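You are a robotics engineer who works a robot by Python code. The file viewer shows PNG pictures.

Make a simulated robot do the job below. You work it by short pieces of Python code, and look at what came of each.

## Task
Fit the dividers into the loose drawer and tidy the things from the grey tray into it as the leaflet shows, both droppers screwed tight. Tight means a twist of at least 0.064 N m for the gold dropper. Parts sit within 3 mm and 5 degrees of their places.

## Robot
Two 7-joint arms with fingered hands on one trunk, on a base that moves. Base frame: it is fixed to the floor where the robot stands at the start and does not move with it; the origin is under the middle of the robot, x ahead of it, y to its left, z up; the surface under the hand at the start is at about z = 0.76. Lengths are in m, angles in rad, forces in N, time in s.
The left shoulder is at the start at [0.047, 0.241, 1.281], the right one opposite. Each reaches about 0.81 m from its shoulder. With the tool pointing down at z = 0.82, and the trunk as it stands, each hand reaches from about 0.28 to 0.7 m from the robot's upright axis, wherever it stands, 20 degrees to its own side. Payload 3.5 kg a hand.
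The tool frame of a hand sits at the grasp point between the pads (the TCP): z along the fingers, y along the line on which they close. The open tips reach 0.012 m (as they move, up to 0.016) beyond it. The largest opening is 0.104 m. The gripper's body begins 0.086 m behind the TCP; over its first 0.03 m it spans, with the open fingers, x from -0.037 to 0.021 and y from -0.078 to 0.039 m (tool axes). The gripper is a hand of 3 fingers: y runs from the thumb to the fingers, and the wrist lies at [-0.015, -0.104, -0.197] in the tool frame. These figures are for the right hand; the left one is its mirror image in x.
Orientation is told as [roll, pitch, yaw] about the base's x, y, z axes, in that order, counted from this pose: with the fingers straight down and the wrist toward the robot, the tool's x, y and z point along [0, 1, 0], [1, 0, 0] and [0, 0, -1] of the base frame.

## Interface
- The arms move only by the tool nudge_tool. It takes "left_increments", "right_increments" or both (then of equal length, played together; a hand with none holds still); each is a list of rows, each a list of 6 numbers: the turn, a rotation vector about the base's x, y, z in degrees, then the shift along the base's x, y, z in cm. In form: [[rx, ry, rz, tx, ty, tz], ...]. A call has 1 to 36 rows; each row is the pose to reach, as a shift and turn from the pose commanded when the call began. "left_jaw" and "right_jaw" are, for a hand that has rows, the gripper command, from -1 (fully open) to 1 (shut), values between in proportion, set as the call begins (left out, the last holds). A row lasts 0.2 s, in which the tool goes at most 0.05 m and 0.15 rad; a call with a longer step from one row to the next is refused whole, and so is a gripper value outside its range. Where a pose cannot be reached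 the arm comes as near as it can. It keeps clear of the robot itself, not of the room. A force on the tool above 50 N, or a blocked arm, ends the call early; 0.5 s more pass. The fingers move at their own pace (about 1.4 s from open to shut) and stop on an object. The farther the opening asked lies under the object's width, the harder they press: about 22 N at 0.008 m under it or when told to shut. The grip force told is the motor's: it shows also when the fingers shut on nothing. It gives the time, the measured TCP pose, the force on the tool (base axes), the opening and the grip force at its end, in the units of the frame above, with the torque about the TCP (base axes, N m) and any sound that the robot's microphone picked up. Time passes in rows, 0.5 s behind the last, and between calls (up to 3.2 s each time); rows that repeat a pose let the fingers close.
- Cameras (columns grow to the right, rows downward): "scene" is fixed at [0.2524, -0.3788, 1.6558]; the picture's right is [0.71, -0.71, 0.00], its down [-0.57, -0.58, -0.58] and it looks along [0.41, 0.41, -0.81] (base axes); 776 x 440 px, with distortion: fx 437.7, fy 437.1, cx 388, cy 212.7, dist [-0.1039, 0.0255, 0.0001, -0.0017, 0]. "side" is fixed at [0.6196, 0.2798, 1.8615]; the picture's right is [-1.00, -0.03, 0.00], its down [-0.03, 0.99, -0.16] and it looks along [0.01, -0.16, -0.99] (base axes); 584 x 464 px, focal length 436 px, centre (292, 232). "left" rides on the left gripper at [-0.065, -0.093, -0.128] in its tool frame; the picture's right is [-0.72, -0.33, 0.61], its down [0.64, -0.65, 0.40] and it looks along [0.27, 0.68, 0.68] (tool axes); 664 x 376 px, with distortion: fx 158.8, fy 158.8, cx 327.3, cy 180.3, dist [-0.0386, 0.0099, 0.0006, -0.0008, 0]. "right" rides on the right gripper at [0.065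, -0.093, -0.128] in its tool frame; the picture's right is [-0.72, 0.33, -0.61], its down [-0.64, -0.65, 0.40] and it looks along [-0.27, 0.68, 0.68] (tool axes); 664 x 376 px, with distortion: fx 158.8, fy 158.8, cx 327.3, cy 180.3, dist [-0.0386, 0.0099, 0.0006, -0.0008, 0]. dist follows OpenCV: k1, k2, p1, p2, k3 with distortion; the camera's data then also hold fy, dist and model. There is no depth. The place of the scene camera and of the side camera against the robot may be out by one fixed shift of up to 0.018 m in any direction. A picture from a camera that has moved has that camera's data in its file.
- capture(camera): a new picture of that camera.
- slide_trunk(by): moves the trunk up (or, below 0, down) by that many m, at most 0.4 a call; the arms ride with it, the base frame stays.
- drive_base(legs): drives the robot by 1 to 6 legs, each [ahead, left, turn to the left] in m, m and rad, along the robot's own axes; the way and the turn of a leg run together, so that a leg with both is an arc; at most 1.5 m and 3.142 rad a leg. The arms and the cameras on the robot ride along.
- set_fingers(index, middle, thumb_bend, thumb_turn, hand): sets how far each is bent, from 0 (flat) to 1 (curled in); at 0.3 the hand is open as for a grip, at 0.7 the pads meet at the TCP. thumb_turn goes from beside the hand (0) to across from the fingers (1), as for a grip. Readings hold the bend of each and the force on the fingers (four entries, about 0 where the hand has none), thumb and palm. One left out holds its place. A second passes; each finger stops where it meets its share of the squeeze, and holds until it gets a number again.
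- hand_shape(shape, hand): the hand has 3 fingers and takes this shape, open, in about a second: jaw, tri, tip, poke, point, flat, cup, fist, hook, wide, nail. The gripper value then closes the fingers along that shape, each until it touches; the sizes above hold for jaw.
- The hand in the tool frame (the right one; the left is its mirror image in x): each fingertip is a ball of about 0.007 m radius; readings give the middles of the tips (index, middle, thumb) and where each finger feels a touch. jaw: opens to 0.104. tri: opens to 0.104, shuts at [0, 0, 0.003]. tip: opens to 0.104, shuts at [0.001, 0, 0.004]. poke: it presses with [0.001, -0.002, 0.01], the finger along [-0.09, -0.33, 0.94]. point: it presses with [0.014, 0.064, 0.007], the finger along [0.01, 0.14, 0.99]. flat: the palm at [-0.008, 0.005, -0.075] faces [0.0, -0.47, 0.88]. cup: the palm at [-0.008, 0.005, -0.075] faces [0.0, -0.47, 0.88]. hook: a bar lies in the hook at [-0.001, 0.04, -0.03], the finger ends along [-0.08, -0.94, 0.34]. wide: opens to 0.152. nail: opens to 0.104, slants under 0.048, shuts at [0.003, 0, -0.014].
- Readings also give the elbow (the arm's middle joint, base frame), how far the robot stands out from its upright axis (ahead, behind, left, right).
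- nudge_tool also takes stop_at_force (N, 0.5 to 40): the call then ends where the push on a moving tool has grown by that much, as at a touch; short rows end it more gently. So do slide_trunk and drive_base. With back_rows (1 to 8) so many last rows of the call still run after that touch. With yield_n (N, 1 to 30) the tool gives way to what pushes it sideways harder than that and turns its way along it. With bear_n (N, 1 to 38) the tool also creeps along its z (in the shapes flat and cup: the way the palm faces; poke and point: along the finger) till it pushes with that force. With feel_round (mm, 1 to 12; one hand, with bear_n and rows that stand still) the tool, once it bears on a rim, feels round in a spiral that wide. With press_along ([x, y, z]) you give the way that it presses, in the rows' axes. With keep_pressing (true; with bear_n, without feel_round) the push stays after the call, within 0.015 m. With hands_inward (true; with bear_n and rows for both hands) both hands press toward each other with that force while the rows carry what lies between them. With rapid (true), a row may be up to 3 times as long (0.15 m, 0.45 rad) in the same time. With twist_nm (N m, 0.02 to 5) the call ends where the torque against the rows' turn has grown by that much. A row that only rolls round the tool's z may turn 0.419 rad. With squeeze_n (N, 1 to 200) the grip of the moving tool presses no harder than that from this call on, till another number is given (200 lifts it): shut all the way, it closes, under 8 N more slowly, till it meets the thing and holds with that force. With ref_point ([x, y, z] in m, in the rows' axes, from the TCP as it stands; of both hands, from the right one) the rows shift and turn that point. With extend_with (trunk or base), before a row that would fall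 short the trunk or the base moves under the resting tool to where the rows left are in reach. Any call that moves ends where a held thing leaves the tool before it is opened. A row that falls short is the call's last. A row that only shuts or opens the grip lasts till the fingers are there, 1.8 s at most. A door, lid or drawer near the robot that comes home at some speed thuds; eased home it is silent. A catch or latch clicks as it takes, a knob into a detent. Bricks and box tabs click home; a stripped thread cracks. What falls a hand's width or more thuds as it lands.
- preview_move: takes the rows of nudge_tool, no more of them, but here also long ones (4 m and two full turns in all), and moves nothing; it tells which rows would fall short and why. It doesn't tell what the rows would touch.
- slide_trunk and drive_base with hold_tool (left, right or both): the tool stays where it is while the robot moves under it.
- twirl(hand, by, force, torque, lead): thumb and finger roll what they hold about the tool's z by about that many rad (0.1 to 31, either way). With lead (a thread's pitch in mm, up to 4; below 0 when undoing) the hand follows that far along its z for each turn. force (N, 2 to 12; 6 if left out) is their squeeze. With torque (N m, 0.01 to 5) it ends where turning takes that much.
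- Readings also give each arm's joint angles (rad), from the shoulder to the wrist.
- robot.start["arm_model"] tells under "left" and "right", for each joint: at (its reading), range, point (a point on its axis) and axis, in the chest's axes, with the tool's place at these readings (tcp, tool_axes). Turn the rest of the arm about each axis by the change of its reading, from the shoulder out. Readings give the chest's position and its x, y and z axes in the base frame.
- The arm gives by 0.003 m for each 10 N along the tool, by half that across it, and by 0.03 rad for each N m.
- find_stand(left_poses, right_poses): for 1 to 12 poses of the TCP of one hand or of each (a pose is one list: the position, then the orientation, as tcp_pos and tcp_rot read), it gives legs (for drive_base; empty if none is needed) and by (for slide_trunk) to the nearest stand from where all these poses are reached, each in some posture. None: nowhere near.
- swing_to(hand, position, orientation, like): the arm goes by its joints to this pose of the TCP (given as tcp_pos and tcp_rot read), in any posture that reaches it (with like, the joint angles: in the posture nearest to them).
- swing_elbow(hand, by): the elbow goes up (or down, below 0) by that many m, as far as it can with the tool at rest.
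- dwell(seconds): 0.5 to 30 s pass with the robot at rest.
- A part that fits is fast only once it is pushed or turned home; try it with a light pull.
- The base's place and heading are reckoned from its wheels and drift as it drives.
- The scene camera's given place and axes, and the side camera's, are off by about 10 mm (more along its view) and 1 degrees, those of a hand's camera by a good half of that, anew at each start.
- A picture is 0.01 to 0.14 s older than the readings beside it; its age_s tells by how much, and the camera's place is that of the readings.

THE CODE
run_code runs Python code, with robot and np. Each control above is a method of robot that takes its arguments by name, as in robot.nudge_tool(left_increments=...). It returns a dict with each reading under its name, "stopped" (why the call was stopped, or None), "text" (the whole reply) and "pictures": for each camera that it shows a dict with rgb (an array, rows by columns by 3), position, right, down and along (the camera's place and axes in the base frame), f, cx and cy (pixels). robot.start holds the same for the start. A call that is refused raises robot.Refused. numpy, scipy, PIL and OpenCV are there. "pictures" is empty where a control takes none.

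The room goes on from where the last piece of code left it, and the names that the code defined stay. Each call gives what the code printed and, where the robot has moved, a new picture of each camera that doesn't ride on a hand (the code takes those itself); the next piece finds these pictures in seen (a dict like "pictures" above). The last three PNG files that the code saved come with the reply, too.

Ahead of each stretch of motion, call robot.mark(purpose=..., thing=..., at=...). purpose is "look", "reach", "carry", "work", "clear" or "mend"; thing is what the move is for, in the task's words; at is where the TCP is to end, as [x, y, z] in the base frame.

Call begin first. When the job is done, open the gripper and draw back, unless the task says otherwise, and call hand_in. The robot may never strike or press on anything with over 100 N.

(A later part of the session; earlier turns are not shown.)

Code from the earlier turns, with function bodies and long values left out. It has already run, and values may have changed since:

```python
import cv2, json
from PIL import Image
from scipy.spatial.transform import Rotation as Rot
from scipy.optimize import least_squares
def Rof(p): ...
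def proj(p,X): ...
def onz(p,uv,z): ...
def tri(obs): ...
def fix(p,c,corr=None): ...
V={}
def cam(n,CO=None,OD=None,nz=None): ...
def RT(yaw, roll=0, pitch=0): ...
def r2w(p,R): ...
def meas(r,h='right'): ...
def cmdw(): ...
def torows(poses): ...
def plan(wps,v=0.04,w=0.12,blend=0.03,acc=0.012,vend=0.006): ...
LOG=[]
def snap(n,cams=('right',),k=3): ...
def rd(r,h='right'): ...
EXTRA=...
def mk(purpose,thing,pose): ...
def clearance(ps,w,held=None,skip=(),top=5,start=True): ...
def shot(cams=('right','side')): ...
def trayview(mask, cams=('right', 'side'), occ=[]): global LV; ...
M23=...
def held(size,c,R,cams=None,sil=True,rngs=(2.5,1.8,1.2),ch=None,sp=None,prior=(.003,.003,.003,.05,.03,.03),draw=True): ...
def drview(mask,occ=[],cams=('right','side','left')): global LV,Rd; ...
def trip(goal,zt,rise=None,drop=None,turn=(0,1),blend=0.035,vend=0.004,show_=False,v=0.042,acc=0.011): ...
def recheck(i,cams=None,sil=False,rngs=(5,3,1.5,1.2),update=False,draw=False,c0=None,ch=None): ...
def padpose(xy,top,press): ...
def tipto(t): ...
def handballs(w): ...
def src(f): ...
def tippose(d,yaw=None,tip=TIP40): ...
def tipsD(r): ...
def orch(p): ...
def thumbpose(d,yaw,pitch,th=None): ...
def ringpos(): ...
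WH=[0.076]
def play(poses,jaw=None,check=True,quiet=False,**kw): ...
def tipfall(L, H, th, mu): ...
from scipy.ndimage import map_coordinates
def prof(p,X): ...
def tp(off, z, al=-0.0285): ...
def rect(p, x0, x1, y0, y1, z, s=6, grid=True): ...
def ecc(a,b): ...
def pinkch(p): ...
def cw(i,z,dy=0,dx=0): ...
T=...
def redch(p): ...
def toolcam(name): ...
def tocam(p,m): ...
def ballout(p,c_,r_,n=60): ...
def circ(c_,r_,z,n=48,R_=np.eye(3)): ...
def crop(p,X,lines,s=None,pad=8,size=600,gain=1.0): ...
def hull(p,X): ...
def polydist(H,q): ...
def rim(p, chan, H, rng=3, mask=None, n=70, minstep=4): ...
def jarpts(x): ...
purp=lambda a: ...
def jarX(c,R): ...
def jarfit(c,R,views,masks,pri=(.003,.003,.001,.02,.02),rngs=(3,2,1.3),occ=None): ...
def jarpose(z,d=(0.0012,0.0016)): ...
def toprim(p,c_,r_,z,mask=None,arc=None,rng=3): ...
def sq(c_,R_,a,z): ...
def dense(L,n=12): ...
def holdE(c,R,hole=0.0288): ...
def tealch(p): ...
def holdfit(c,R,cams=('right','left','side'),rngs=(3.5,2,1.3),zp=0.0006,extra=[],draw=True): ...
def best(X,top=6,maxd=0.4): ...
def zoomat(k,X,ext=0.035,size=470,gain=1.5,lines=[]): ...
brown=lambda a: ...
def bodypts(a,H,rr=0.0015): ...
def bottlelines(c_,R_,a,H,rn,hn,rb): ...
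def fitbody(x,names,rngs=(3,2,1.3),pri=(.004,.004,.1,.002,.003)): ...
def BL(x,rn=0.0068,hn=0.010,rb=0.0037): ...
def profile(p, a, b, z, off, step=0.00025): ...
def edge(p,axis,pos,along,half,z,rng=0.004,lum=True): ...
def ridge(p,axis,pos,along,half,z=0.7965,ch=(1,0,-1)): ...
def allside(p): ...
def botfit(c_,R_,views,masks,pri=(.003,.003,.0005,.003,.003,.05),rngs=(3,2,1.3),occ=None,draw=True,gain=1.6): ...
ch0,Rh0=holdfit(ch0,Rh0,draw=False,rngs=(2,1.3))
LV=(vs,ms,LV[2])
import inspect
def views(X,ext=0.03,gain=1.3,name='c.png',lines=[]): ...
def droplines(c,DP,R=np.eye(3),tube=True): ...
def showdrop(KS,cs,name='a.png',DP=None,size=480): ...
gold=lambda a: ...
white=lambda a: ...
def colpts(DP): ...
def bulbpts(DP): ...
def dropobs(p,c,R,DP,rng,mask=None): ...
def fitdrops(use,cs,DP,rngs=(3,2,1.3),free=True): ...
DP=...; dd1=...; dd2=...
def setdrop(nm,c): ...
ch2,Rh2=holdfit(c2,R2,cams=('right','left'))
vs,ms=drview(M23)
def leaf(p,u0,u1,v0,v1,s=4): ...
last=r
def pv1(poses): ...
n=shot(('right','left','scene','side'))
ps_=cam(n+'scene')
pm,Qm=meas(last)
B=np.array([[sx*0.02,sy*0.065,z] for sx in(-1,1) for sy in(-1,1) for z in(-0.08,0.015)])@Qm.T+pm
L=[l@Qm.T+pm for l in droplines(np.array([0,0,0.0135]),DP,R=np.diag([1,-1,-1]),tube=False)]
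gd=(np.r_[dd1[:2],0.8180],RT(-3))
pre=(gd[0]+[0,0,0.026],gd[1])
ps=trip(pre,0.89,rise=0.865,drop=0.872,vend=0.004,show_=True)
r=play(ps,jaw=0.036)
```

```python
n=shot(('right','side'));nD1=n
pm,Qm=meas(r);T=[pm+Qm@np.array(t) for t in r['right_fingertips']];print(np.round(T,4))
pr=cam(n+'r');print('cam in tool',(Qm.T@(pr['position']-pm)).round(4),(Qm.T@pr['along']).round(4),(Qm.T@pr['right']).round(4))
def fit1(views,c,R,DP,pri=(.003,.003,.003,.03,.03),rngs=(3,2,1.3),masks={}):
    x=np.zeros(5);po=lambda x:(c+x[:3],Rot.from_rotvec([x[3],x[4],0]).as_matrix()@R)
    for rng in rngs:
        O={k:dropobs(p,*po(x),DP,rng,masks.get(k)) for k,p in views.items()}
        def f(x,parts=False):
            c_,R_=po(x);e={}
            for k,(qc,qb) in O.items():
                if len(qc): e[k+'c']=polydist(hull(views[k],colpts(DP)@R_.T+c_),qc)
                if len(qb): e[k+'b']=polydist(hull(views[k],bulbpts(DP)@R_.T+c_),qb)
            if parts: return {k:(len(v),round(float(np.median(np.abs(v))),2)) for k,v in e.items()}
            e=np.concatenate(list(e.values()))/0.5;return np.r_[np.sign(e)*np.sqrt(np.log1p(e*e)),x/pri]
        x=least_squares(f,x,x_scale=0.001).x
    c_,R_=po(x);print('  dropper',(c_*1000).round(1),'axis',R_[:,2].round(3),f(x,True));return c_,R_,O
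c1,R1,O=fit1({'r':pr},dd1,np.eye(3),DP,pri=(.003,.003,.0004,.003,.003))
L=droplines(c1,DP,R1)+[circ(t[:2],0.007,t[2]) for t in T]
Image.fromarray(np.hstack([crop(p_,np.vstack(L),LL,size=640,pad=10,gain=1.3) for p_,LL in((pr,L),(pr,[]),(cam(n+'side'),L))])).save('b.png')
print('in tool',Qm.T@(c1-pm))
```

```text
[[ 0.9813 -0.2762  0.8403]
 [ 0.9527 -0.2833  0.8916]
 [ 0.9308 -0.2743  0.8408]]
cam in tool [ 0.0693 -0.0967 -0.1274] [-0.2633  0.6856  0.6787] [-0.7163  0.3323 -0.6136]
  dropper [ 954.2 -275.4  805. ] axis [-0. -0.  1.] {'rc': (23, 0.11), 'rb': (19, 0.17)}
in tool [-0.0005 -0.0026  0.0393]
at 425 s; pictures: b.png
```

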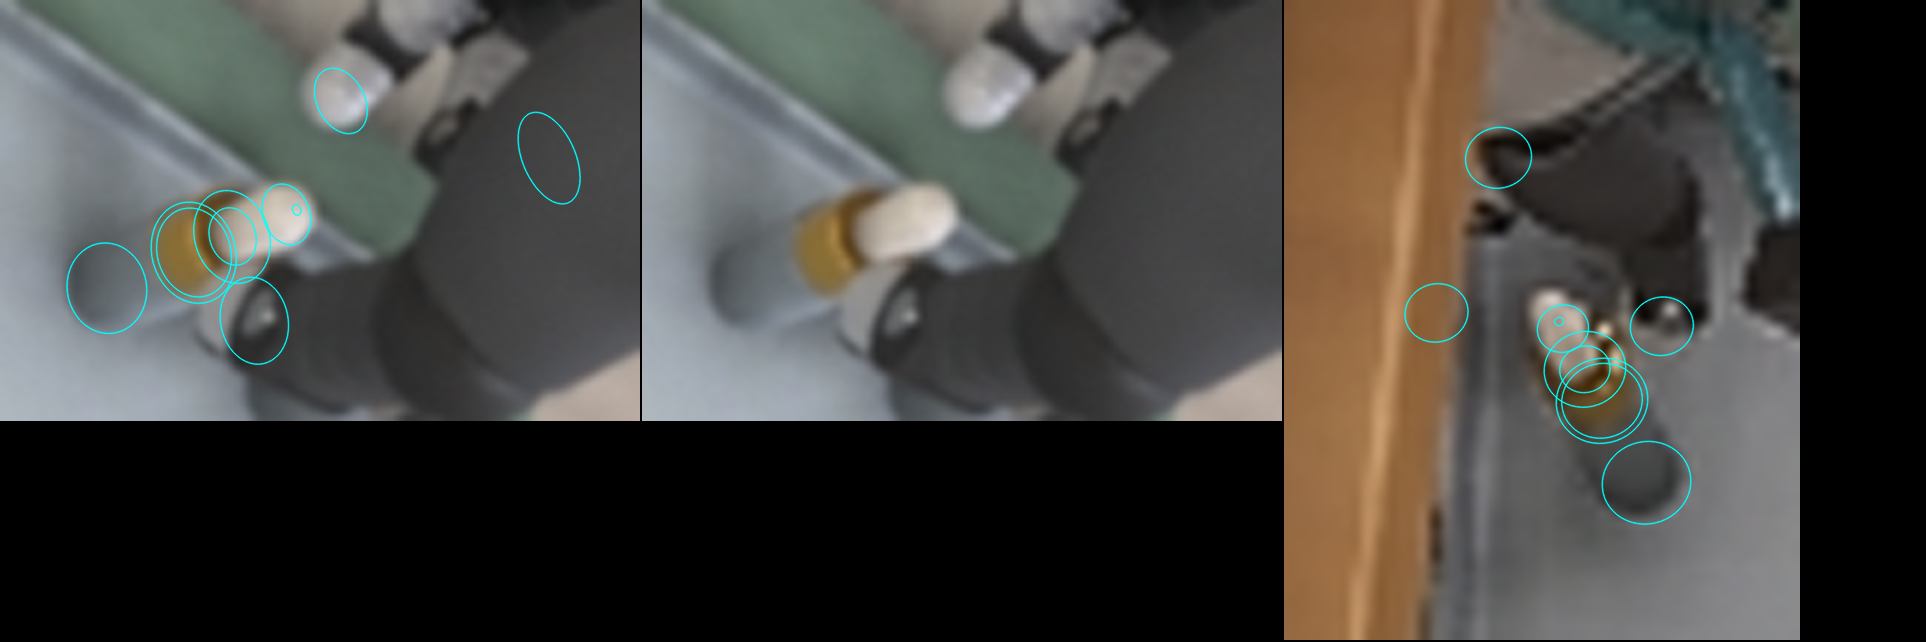

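```python
gd=(np.array([0.9543,-0.2759,0.8185]),RT(-3))
r=play(plan([gd],v=0.011,acc=0.005,vend=0.003))
n=shot(('right',));pm,Qm=meas(r);pr=cam(n+'r');T=[pm+Qm@np.array(t) for t in r['right_fingertips']];print(np.round(T,4))
c1,R1,O=fit1({'r':pr},dd1,np.eye(3),DP,pri=(.003,.003,.0004,.003,.003));print('in tool',Qm.T@(c1-pm))
L=droplines(c1,DP,R1)+[circ(t[:2],0.007,t[2]) for t in T]
Image.fromarray(np.hstack([crop(p_,np.vstack(L),LL,size=640,pad=10,gain=1.3) for p_,LL in((pr,L),(pr,[]))])).save('b.png')
```

```text
t 426.4 stop None | W [ 0.9537 -0.2745  0.8179] rot [-0.11 -0.11 -2.99] F [0.2, -1.1, 0.0]  M [0.01, 0.0, 0.04] w 0.0368 g 0.1
   tips [[0.0, 0.0245, 0.004], [-0.0087, -0.0037, -0.0473], [-0.0007, -0.026, 0.0035]] ff [0.0, 0.0, 0.0, 0.1, 0.1, 0.0] touch [None, None, None]
   elbow [0.5985, -0.3059, 1.1351] q [1.005, 1.101, -1.307, 0.873, 1.248, -0.511, 0.485]
   rows 4 err mm [-0.6  1.4 -0.6] deg [-0.12 -0.11  0.01]
[[ 0.9782 -0.2758  0.8139]
 [ 0.9495 -0.2829  0.8652]
 [ 0.9278 -0.2739  0.8143]]
  dropper [ 955.4 -275.5  805.2] axis [-0.001 -0.001  1.   ] {'rc': (32, 0.2), 'rb': (21, 0.3)}
in tool [-0.0008  0.0017  0.0127]
at 426 s; pictures: scene, side, b.png
```

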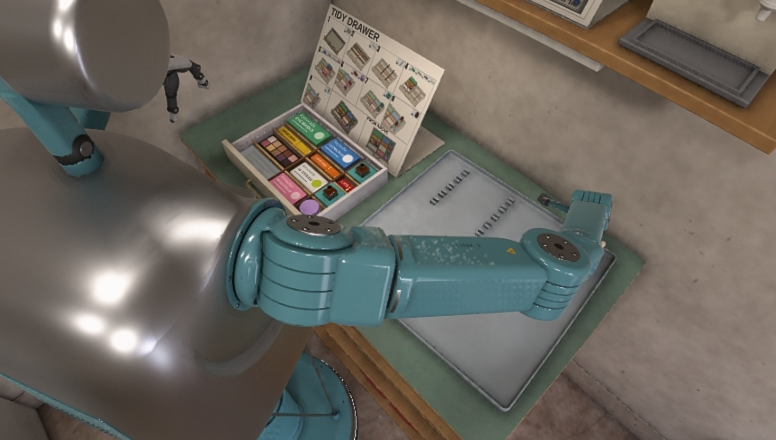

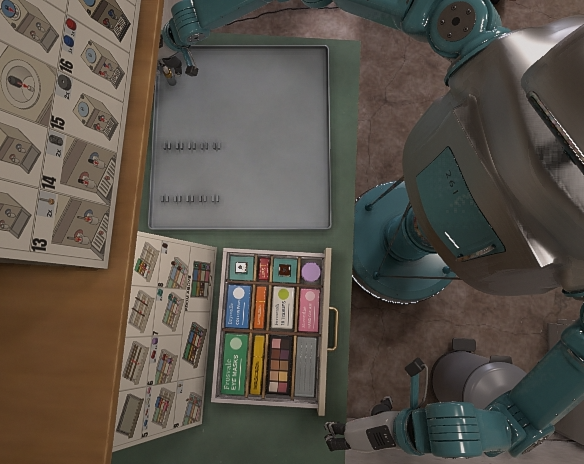

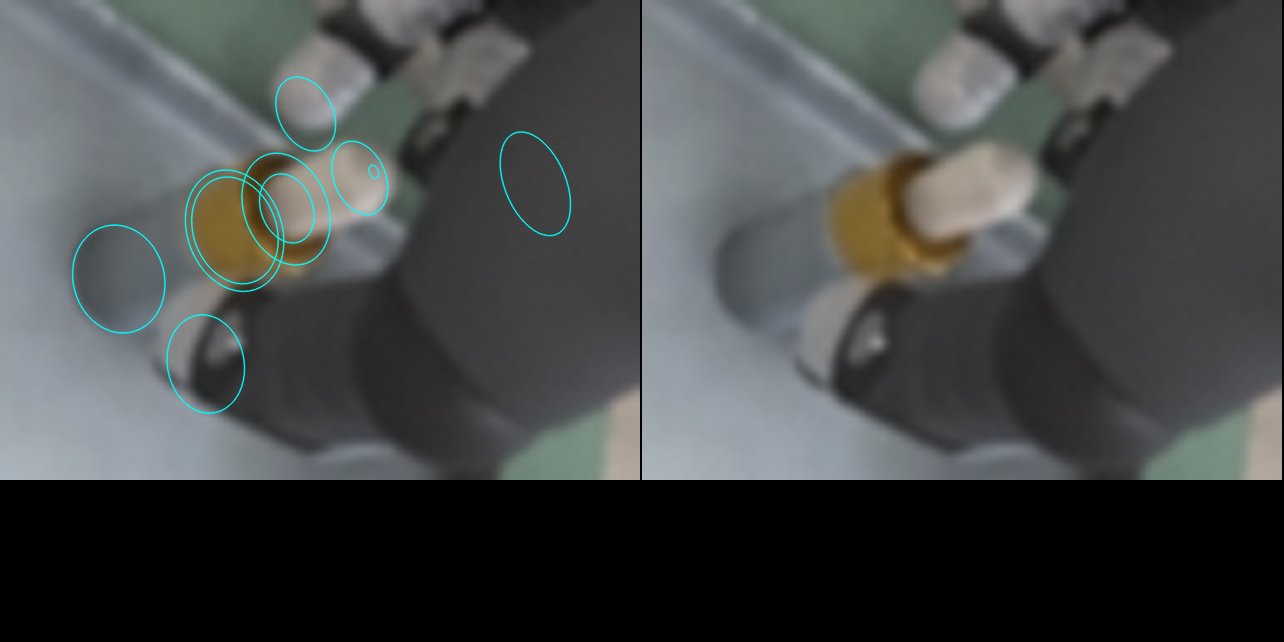

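```python
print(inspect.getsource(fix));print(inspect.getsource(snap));print(V[n+'r'].keys(), V[n+'r']['p'].keys())
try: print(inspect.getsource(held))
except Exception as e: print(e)
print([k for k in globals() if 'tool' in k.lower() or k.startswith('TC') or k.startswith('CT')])
for i in range(3):
    q=robot.capture(camera='right');pp=q['pictures']['right'];print(pp['position'],pp['along'],q.get('right_tcp_pos'),q.get('right_tcp_rot'))
```

```text
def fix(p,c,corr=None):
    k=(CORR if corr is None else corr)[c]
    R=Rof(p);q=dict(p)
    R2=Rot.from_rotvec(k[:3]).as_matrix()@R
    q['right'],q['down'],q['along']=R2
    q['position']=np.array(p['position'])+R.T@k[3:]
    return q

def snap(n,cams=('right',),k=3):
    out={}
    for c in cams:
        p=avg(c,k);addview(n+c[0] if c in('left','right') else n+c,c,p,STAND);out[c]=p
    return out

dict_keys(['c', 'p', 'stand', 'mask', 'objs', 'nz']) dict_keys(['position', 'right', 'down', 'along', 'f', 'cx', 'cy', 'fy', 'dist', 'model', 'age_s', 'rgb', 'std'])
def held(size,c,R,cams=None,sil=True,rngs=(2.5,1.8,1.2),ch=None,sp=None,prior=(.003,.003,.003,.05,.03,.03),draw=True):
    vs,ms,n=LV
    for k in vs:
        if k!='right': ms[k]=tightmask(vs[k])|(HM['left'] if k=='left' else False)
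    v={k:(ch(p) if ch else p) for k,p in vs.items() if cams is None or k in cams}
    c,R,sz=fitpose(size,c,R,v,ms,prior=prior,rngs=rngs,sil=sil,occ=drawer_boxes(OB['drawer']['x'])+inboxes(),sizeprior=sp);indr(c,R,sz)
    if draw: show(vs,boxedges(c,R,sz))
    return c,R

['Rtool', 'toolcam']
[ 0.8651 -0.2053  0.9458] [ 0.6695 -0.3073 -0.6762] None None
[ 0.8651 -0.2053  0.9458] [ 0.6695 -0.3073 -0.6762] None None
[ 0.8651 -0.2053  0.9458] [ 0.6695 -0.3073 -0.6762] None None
at 426 s; pictures: none, as the robot has not moved
```

```python
print('now cam in tool',(Qm.T@(pr['position']-pm)).round(4),(Qm.T@pr['along']).round(4),(Qm.T@pr['right']).round(4))
# match logged readings with hand pictures
TP=np.array([r2w(*m)[0] for g_,m,_ in LOG[-60:]]);res=[]
for k,v in list(V.items())[-120:]:
    if v['c']!='right' or v['stand']!=3: continue
    p_=cam(k,nz=np.zeros(6));bst=None
    for g_,m,_ in LOG[-90:]:
        a,Q_=r2w(*m);t=Q_.T@(p_['position']-a);e=np.linalg.norm(t-[0.069,-0.0965,-0.1275])+0.1*np.linalg.norm(Q_.T@p_['along']-[-0.2633,0.6856,0.6787])
        if bst is None or e<bst[0]: bst=(e,t,Rof(p_)@Q_)
    if bst[0]<0.004: res.append((k,)+bst)
Tm=np.mean([x[2] for x in res],0);Rm=Rot.from_matrix([x[3] for x in res]).mean()
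print(len(res),Tm,np.std([x[2] for x in res],0),np.std([(Rot.from_matrix(x[3])*Rm.inv()).as_rotvec() for x in res],0))
print([(x[0],((x[2]-Tm)*1000).round(1).tolist()) for x in res[-8:]])
```

```text
now cam in tool [ 0.0695 -0.0943 -0.1299] [-0.2631  0.6848  0.6796] [-0.7164  0.3331 -0.613 ]
39 [ 0.069  -0.0956 -0.129 ] [0.0008 0.001  0.001 ] [0.0009 0.001  0.0012]
[('v154_r', [1.0, 0.5, -0.3]), ('v155_r', [1.1, 0.2, -0.7]), ('v156_r', [-0.4, 1.2, 1.0]), ('v157_r', [-0.2, 1.3, 1.2]), ('v158_r', [-0.2, 1.3, 1.2]), ('v159_r', [0.3, -1.1, 1.6]), ('v160_r', [0.3, -1.1, 1.6]), ('v161_r', [0.5, 1.3, -0.9])]
at 426 s; pictures: none, as the robot has not moved
```

```python
def tcam(p):
    q=dict(p);q['position']=Tm.copy();q['right'],q['down'],q['along']=Rm.as_matrix();return q
FL=np.diag([1.,-1,-1])
ims=[]
for k,z in((nD1+'r',0.0393),(n+'r',0.013)):
    pt=tcam(cam(k));ct,Rt,O=fit1({'r':pt},np.array([0,0,z]),FL,DP,pri=(.003,.003,.0006,.003,.003))
    L=droplines(ct,DP,Rt,tube=False)+[circ(t[:2],0.007,t[2]) for t in([0,0.025,0.004],[0,-0.026,0.0032])]
    ims.append(crop(pt,np.vstack(L),L,size=800,pad=8,gain=1.3))
Image.fromarray(np.hstack(ims)).save('b.png')
```

```text
dropper [-1.3 -1.1 39. ] axis [-0.001 -0.    -1.   ] {'rc': (23, 0.19), 'rb': (19, 0.19)}
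  dropper [-0.9 -0.1 12.9] axis [-0.001 -0.001 -1.   ] {'rc': (31, 0.19), 'rb': (21, 0.29)}
at 426 s; pictures: b.png
```

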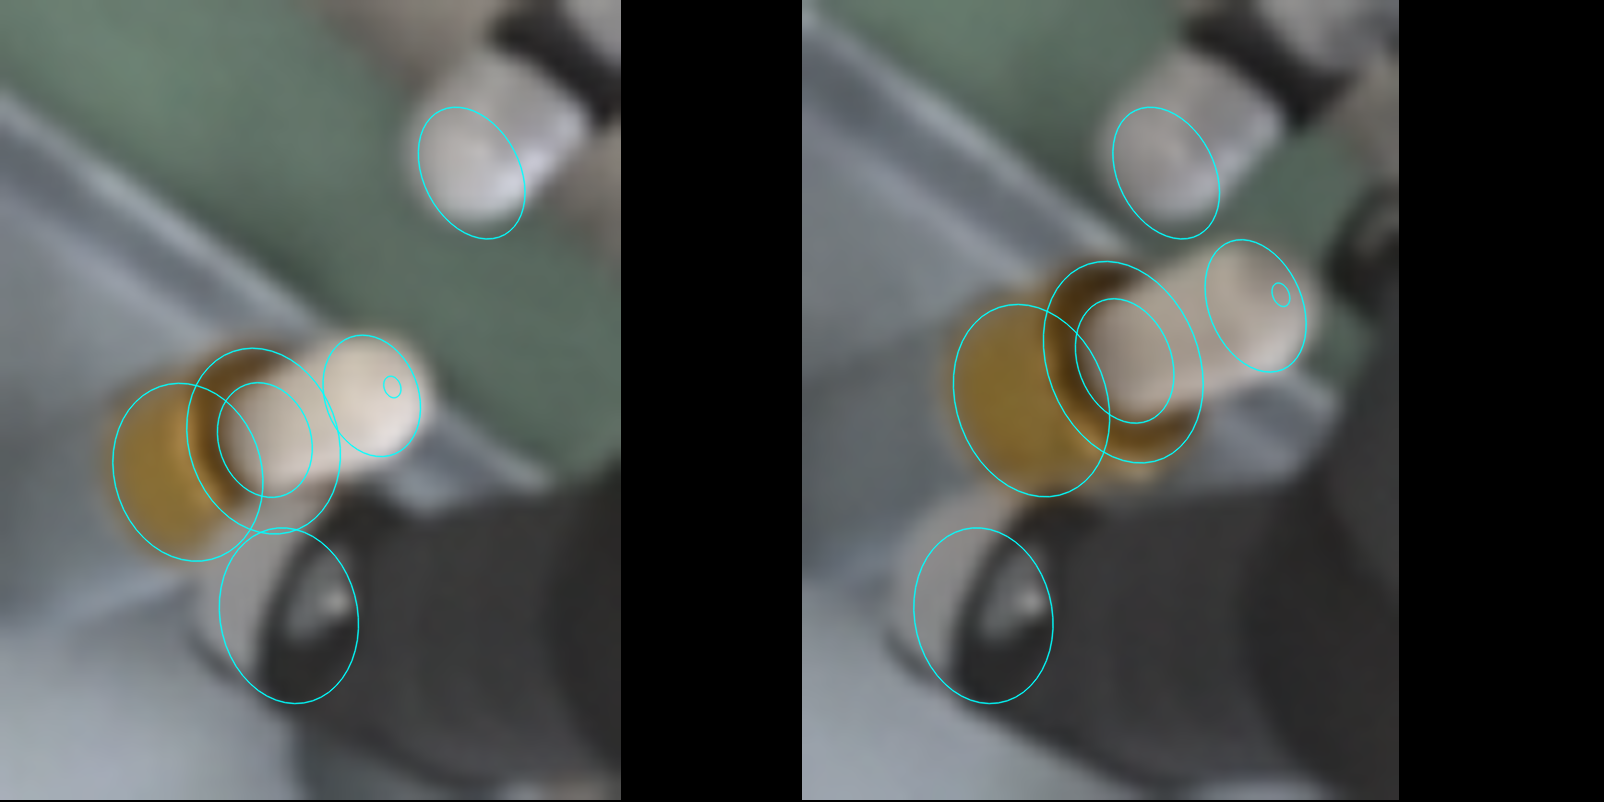

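```python
gd=(gd[0]+[0.0003,-0.0009,0],gd[1])
r=play([gd]*7,jaw=0.0,squeeze_n=7)
def heldrop(z=0.013,pri=(.003,.003,.001,.05,.05),name='b.png',cams=('right',),c0=None,R0_=None):
    n=shot(cams);pt=tcam(cam(n+'r'));ct,Rt,O=fit1({'r':pt},np.array([0,0,z]) if c0 is None else c0,FL if R0_ is None else R0_,DP,pri=pri)
    L=droplines(ct,DP,Rt,tube=False)+[circ(t[:2],0.007,t[2]) for t in last['right_fingertips'][::2]]+[np.array([ct,ct-Rt[:,2]*0.036])]
    Image.fromarray(np.hstack([crop(pt,np.vstack(L),LL,size=800,pad=8,gain=1.3) for LL in(L,[])])).save(name);return n,ct,Rt
n,ct,Rt=heldrop()
```

```text
t 429.0 stop None | W [ 0.9547 -0.2762  0.8188] rot [-0.11 -0.11 -2.99] F [0.9, 0.3, -0.5] [-0.01, 0.25, -0.36] M [-0.02, 0.0, 0.02] w 0.0179 g 6.9
   tips [[0.0019, 0.0146, 0.0032], [-0.0084, -0.0028, -0.0585], [0.0003, -0.0139, 0.0033]] ff [5.3, 0.0, 0.0, 0.0, 5.4, 0.0] touch [[-0.0005, 0.01, 0.0035], None, [0.0006, -0.0094, 0.0034]]
   elbow [0.5982, -0.3093, 1.1381] q [1.004, 1.103, -1.306, 0.869, 1.253, -0.51, 0.476]
   rows 7 err mm [0.1 0.6 0.3] deg [-0.12 -0.11  0.01]
  dropper [ 0.3  0.2 12.5] axis [-0.044 -0.005 -0.999] {'rc': (14, 0.13), 'rb': (16, 0.24)}
at 429 s; pictures: scene, side, b.png
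```

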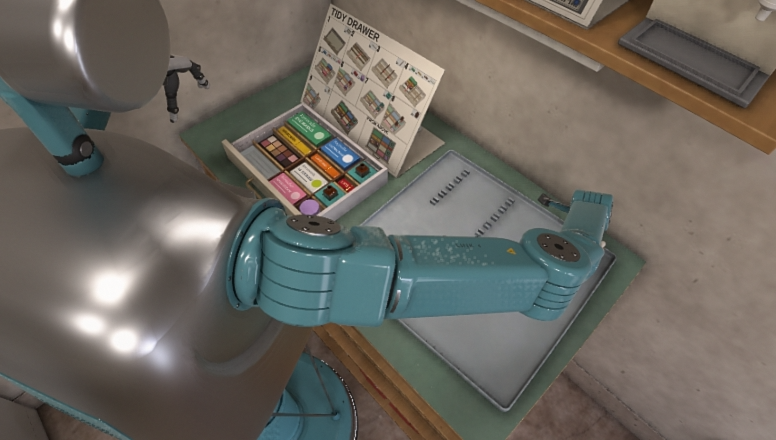

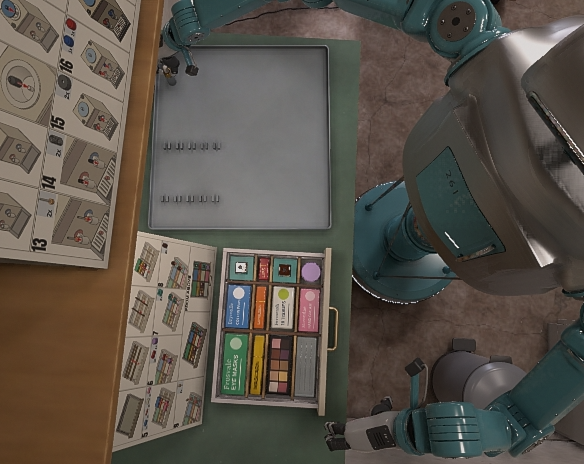

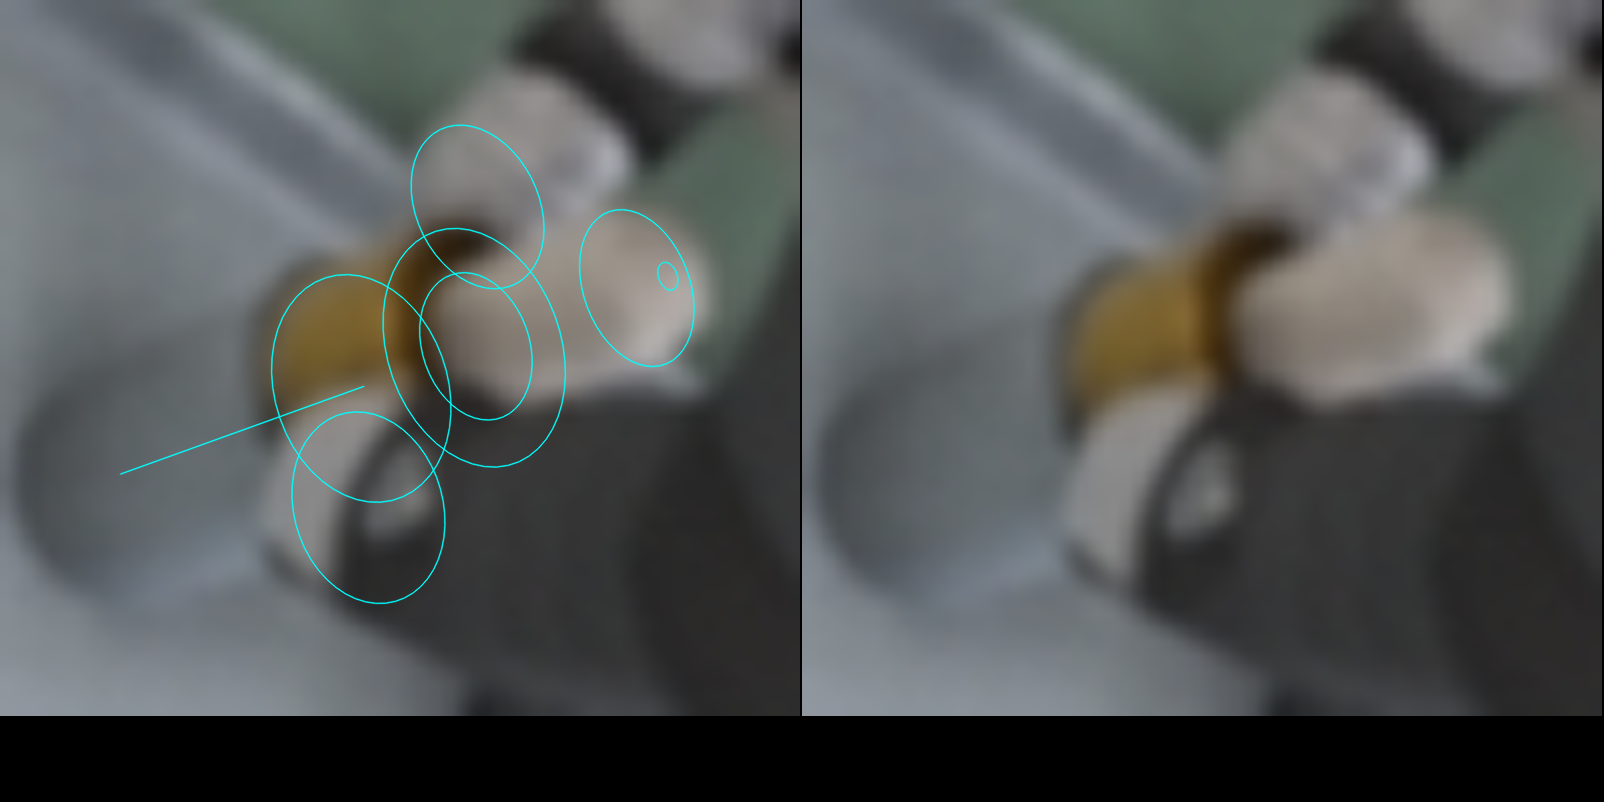

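```python
p,Q=cmdw();goal=(p+[0,0,0.048],Q);mk('carry','gold dropper',(np.r_[ch0[:2],0.842],RT(60)))
r=play(plan([goal],v=0.010,acc=0.004,vend=0.008))
n,ct,Rt=heldrop(cams=('right','side','scene'))
pm,Qm=meas(r);B=np.array([[sx*0.02,sy*0.02,z] for sx in(-1,1) for sy in(-1,1) for z in(-0.03,0.1)])@Qm.T+pm
Image.fromarray(np.hstack([crop(cam(k),B,[],size=640,pad=4,gain=1.4) for k in(n+'r',n+'side',n+'scene')])).save('a.png')
```

```text
t 430.7 stop None | W [ 0.9547 -0.2747  0.8664] rot [-0.23 -0.11 -2.99] F [-1.0, 0.0, -0.4]  M [-0.01, -0.01, 0.0] w 0.0179 g 7.2
   tips [[0.0019, 0.0146, 0.0032], [-0.0084, -0.0028, -0.0585], [0.0004, -0.0139, 0.0023]] ff [5.1, 0.0, 0.1, 0.0, 5.3, 0.0] touch [[0.0004, 0.0103, 0.0033], None, [-0.0002, -0.009, 0.0031]]
   elbow [0.5906, -0.3266, 1.1617] q [1.063, 1.204, -1.279, 1.031, 1.192, -0.625, 0.543]
   rows 6 err mm [ 0.2  2.1 -0.1] deg [-0.24 -0.1   0.01]
  dropper [-0.1  0.8 12.7] axis [-0.031 -0.026 -0.999] {'rc': (14, 0.07), 'rb': (10, 0.38)}
at 431 s; pictures: scene, side, b.png, a.png
```

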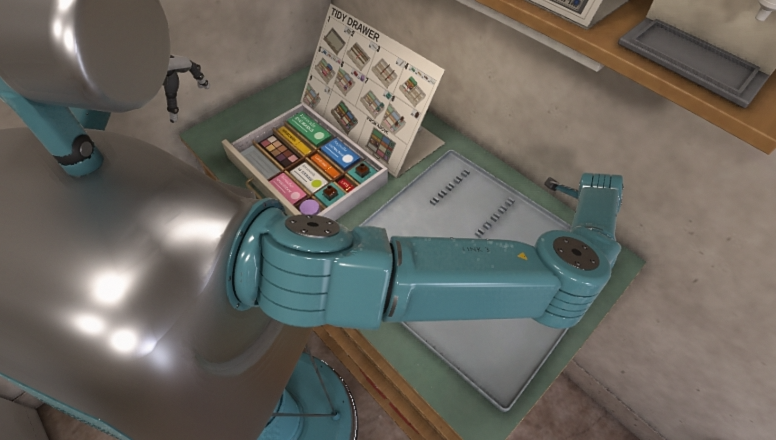

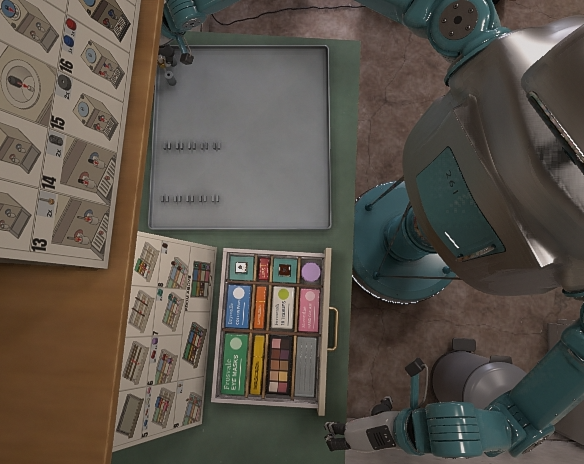

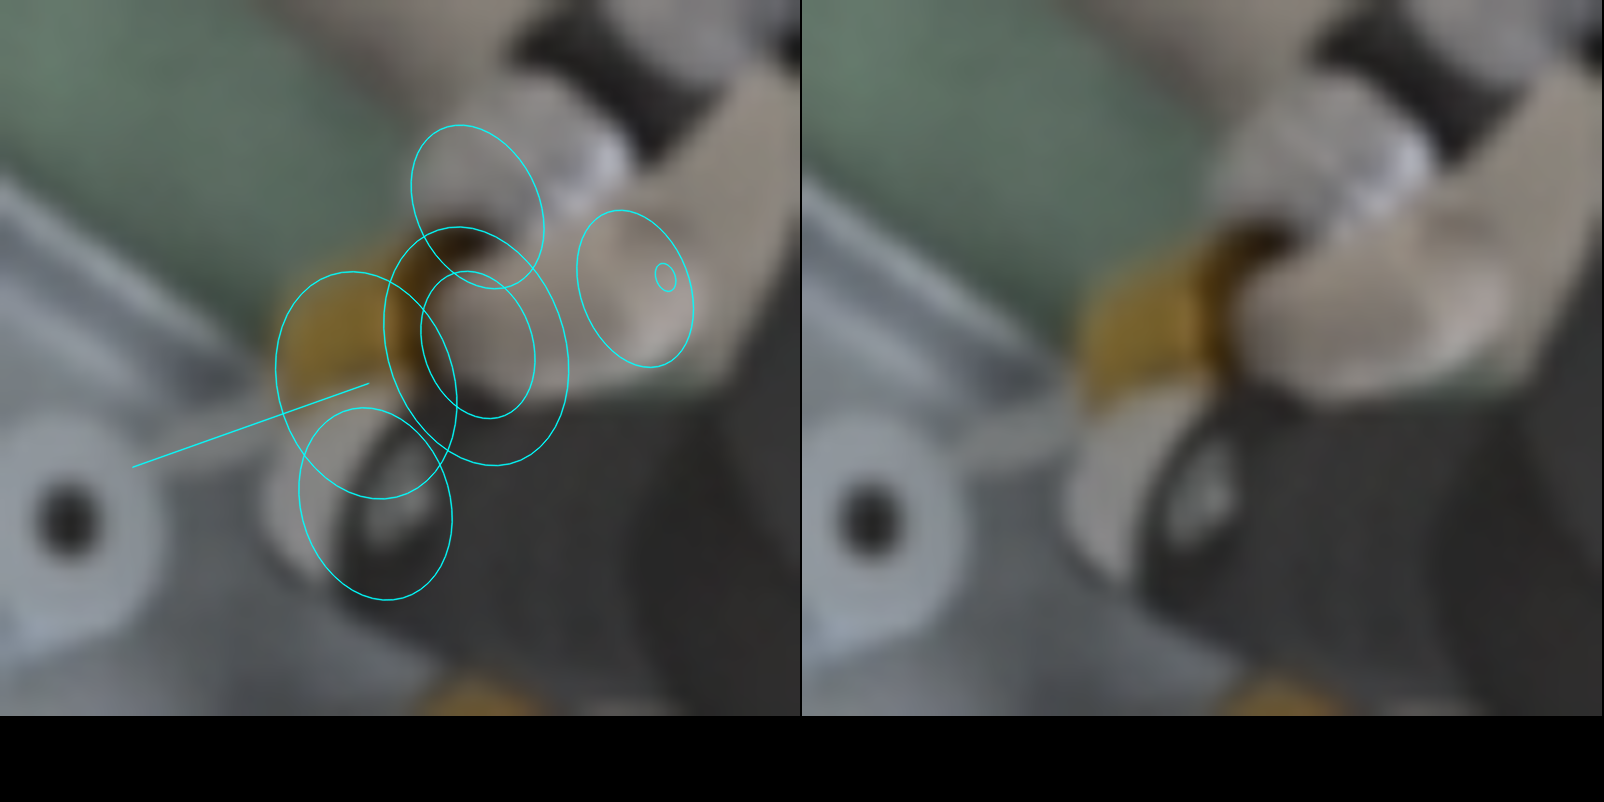

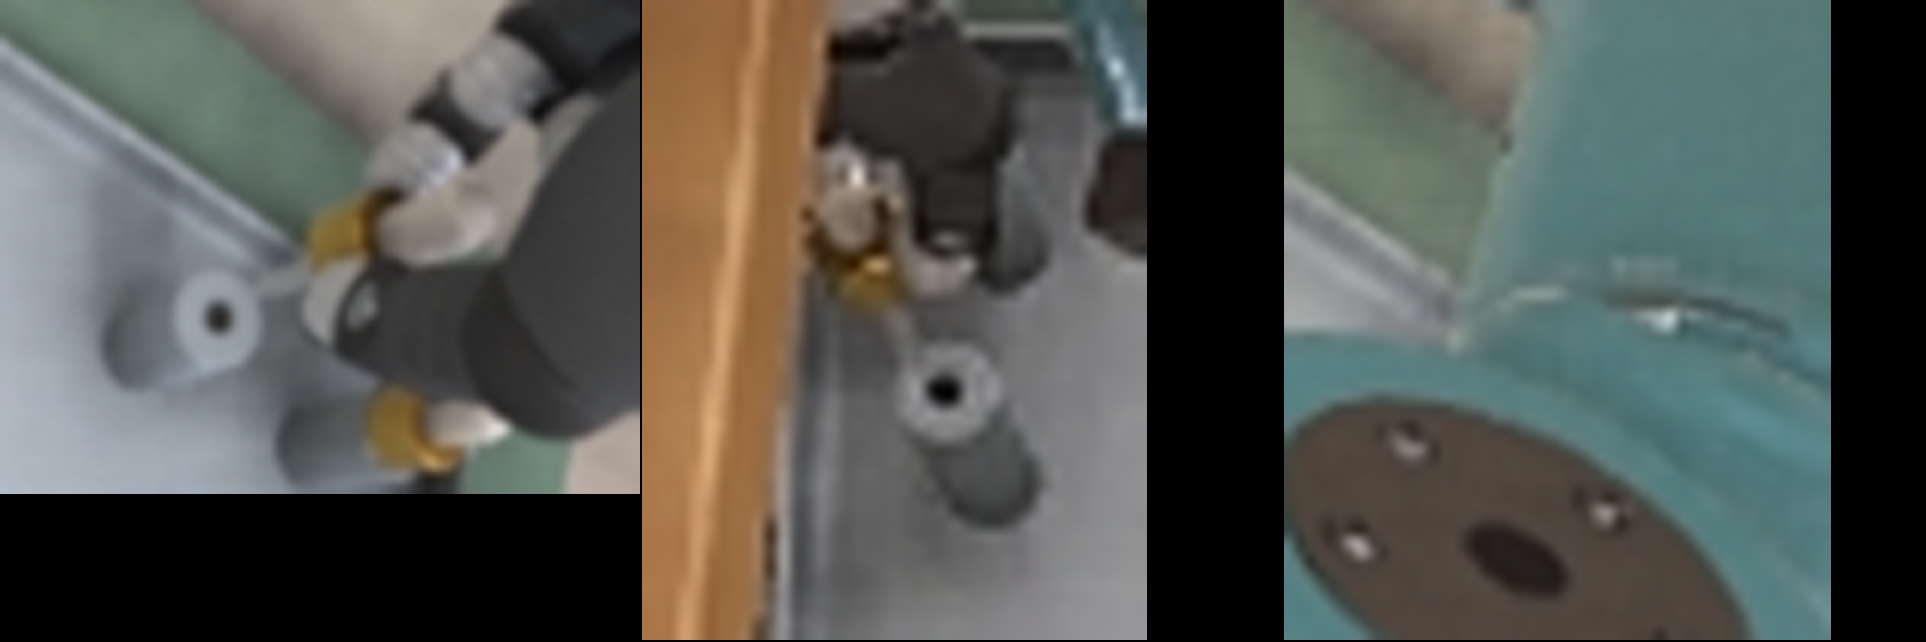

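```python
EXTRA['d1']=(np.r_[dd1[:2],0.786],np.eye(3),np.array([0.021,0.021,0.038]));EXTRA.pop('d1b')
bore0=np.r_[ch0[:2]+[0.0004,0],0.827]
goal=(np.r_[bore0[:2],0.8805],RT(80))
ps=trip(goal,0.90,rise=0.872,drop=0.893,turn=(0.05,0.9),vend=0.003,v=0.04,acc=0.009)
reld=(np.array([0,0,0.03]),np.eye(3));clearance(ps,0.018,held=(reld,np.array([0.006,0.006,0.036])),top=5)
r=play(ps)
vs,ms=drview(M23);n=LV[2]
pt=tcam(cam(n+'r'));ct,Rt,O=fit1({'r':pt},np.array([0,0,0.0127]),FL,DP,pri=(.003,.003,.0006,.05,.05))
pm,Qm=meas(r);cw=pm+Qm@ct;Rw=Qm@Rt
L=droplines(cw,DP,Rw,tube=False)+[np.array([cw,cw-Rw[:,2]*0.035]),circ(bore0[:2],0.004,bore0[2]),circ(bore0[:2],0.0067,bore0[2])]
Image.fromarray(np.vstack([np.hstack([crop(vs[k],np.vstack(L),LL,size=750,pad=8,gain=1.4) for k in('right','left')]) for LL in(L,[])])).save('a.png')
```

```text
dmin 0.262 rows 18 xmax 0.952 every row is in reach
  clearance [('held/neck0', 4.5, 18), ('held/d1', 14.7, 1), ('held/in17', 16.4, 18), ('held/in16', 32.4, 18), ('held/wall3', 33.3, 16), ('hand/leaflet', 64.1, 13)]
t 434.8 stop None | W [0.7442 0.2151 0.8808] rot [-0.11  0.11 80.15] F [0.4, -0.3, -0.3]  M [0.01, 0.04, 0.02] w 0.0175 g 7.4
   tips [[0.0019, 0.0146, 0.0032], [-0.0095, -0.0029, -0.0581], [0.0006, -0.0137, 0.0021]] ff [4.8, 0.1, 0.0, 0.0, 4.4, 0.0] touch [[-0.0001, 0.0105, 0.0046], None, [-0.0004, -0.0089, 0.0039]]
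   elbow [0.6486, -0.1501, 1.1235] q [1.244, 0.572, -1.407, 1.435, 1.281, -0.806, -0.099]
   rows 18 err mm [-0.3  0.3  0.3] deg [-0.13 -0.09  0.15]
  drawer moved mm [-0.06  0.03] deg 0.01 cam noise [ 0.4 -0.1 -0.1 -0.  -0.5  0.1  0.2  0.8 -0.4 -0.3  0.2 -0.6]
  dropper [-0.3  0.8 12.5] axis [-0.096 -0.019 -0.995] {'rc': (14, 0.12), 'rb': (10, 0.38)}
at 435 s; pictures: scene, side, a.png
```

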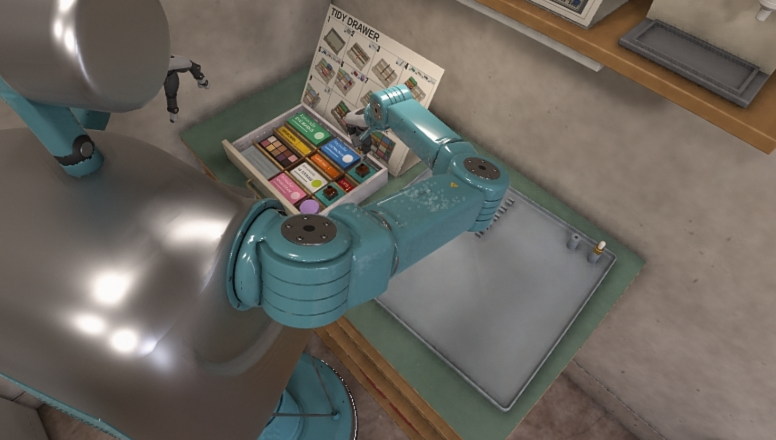

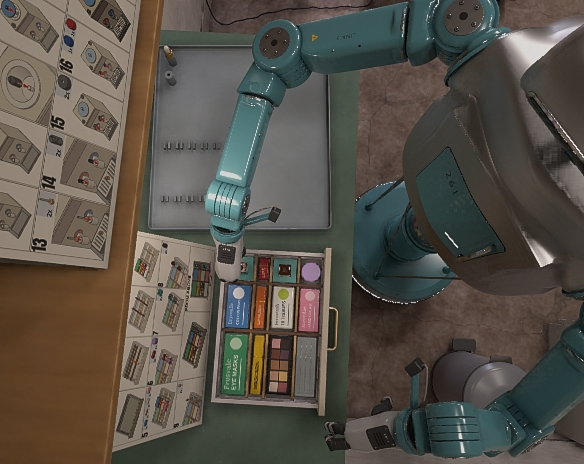

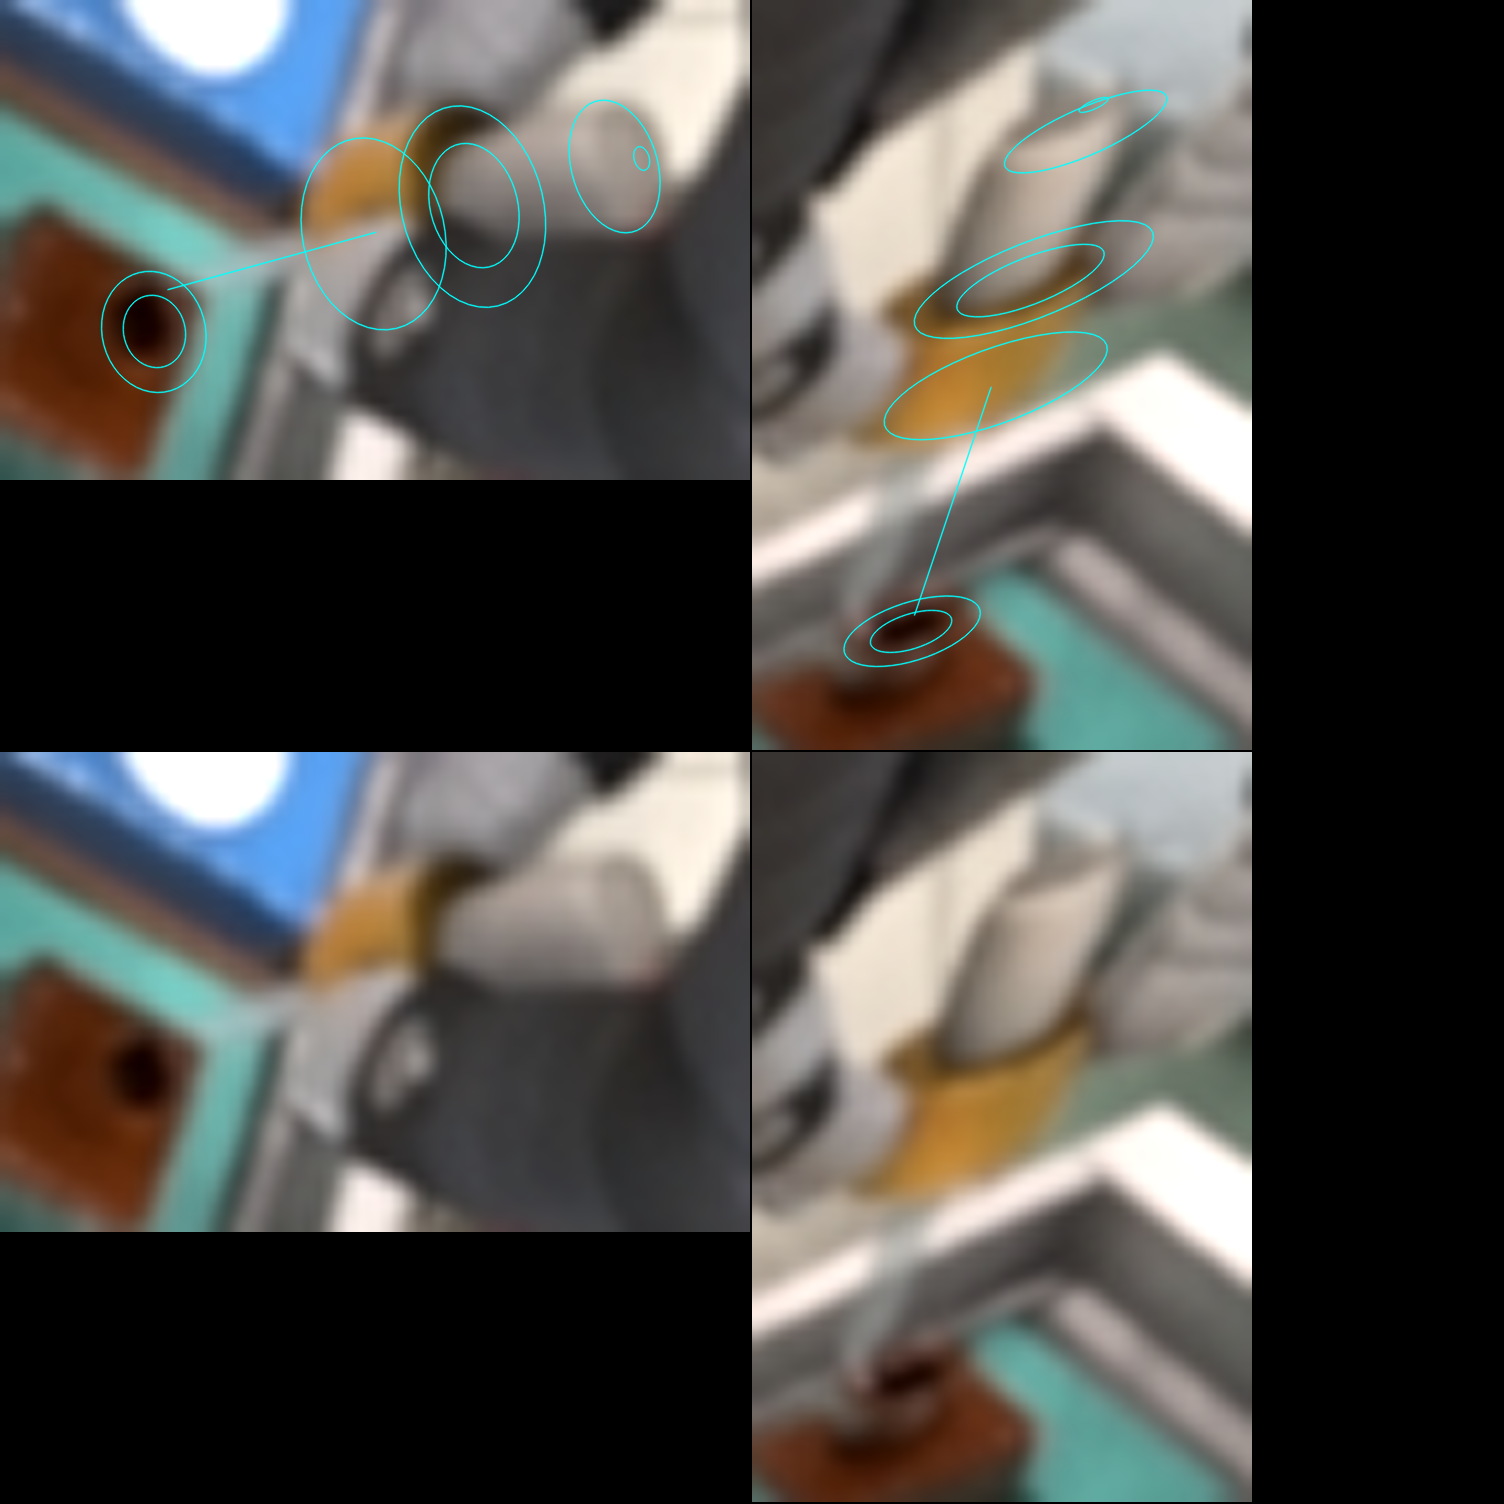

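```python
def darkc(p,X,rad=0.006):
    im=np.asarray(p['rgb'],float)[...,0];uv=proj(p,X)[0];H=hull(p,circ(X[:2],rad,X[2]))
    for it in range(3):
        g=np.mgrid[-8:8.01:0.25,-8:8.01:0.25].reshape(2,-1).T+uv;g=g[polydist(H-proj(p,X)[0]+uv,g)<0]
        v=map_coordinates(im,[g[:,1],g[:,0]],order=3,prefilter=True);th=v.min()+0.45*(np.percentile(v,75)-v.min());w=np.maximum(th-v,0);uv=(g*w[:,None]).sum(0)/w.sum()
    return uv
ob=[(vs[k],darkc(vs[k],bore0)) for k in('right','left')];Xb,e=tri(ob);print('bore',(Xb*1000).round(1),e,[onz(p_,u,0.827).round(4) for p_,u in ob])
cw,Rw,O=fit1({'r':vs['right'],'l':vs['left']},pm+Qm@[0,0.0005,0.0127],Qm@FL,DP,pri=(.003,.003,.002,.08,.08))
print('tool',Qm.T@(cw-pm),Qm.T@Rw[:,2])
def grid(p,X,size=900,gain=1.4,lines=[],pad=4):
    uv=proj(p,X);lo=np.floor(uv.min(0)-pad).astype(int);hi=np.ceil(uv.max(0)+pad).astype(int);s=size/max(hi-lo)
    im=crop(p,X,lines,size=size,pad=pad,gain=gain)
    for u in range(lo[0],hi[0]):
        if u%5==0: x=int((u-lo[0]+0.5)*s);cv2.line(im,(x,0),(x,10),(255,255,0));cv2.putText(im,str(u),(x-14,24),0,0.45,(255,255,0))
    for v in range(lo[1],hi[1]):
        if v%5==0: y=int((v-lo[1]+0.5)*s);cv2.line(im,(0,y),(10,y),(255,255,0));cv2.putText(im,str(v),(12,y+4),0,0.45,(255,255,0))
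    return im,lo,s
L=droplines(cw,DP,Rw,tube=False)[:1]+[np.array([cw,cw-Rw[:,2]*0.035]),circ(Xb[:2],0.004,Xb[2])]
G=[grid(vs[k],np.vstack(L),lines=L) for k in('right','left')];print([(g_[1],g_[2]) for g_ in G])
Image.fromarray(np.hstack([g_[0] for g_ in G])).save('a.png')
```

```text
bore [743.2 215.2 828.1] [array([ 0.7, -0.1]), array([0.5, 0.3])] [array([[0.7427, 0.2152, 0.827 ]]), array([[0.7454, 0.2147, 0.827 ]])]
  dropper [744.  215.3 870.1] axis [ 0.073 -0.044  0.996] {'rc': (14, 0.1), 'rb': (8, 0.3), 'lc': (10, 0.32), 'lb': (7, 0.52)}
tool [0.0003 0.0002 0.0107] [-0.0814 -0.0325 -0.9961]
[(array([296, 202]), np.float64(23.68421052631579)), (array([524,  38]), np.float64(21.951219512195124))]
at 435 s; pictures: a.png
```

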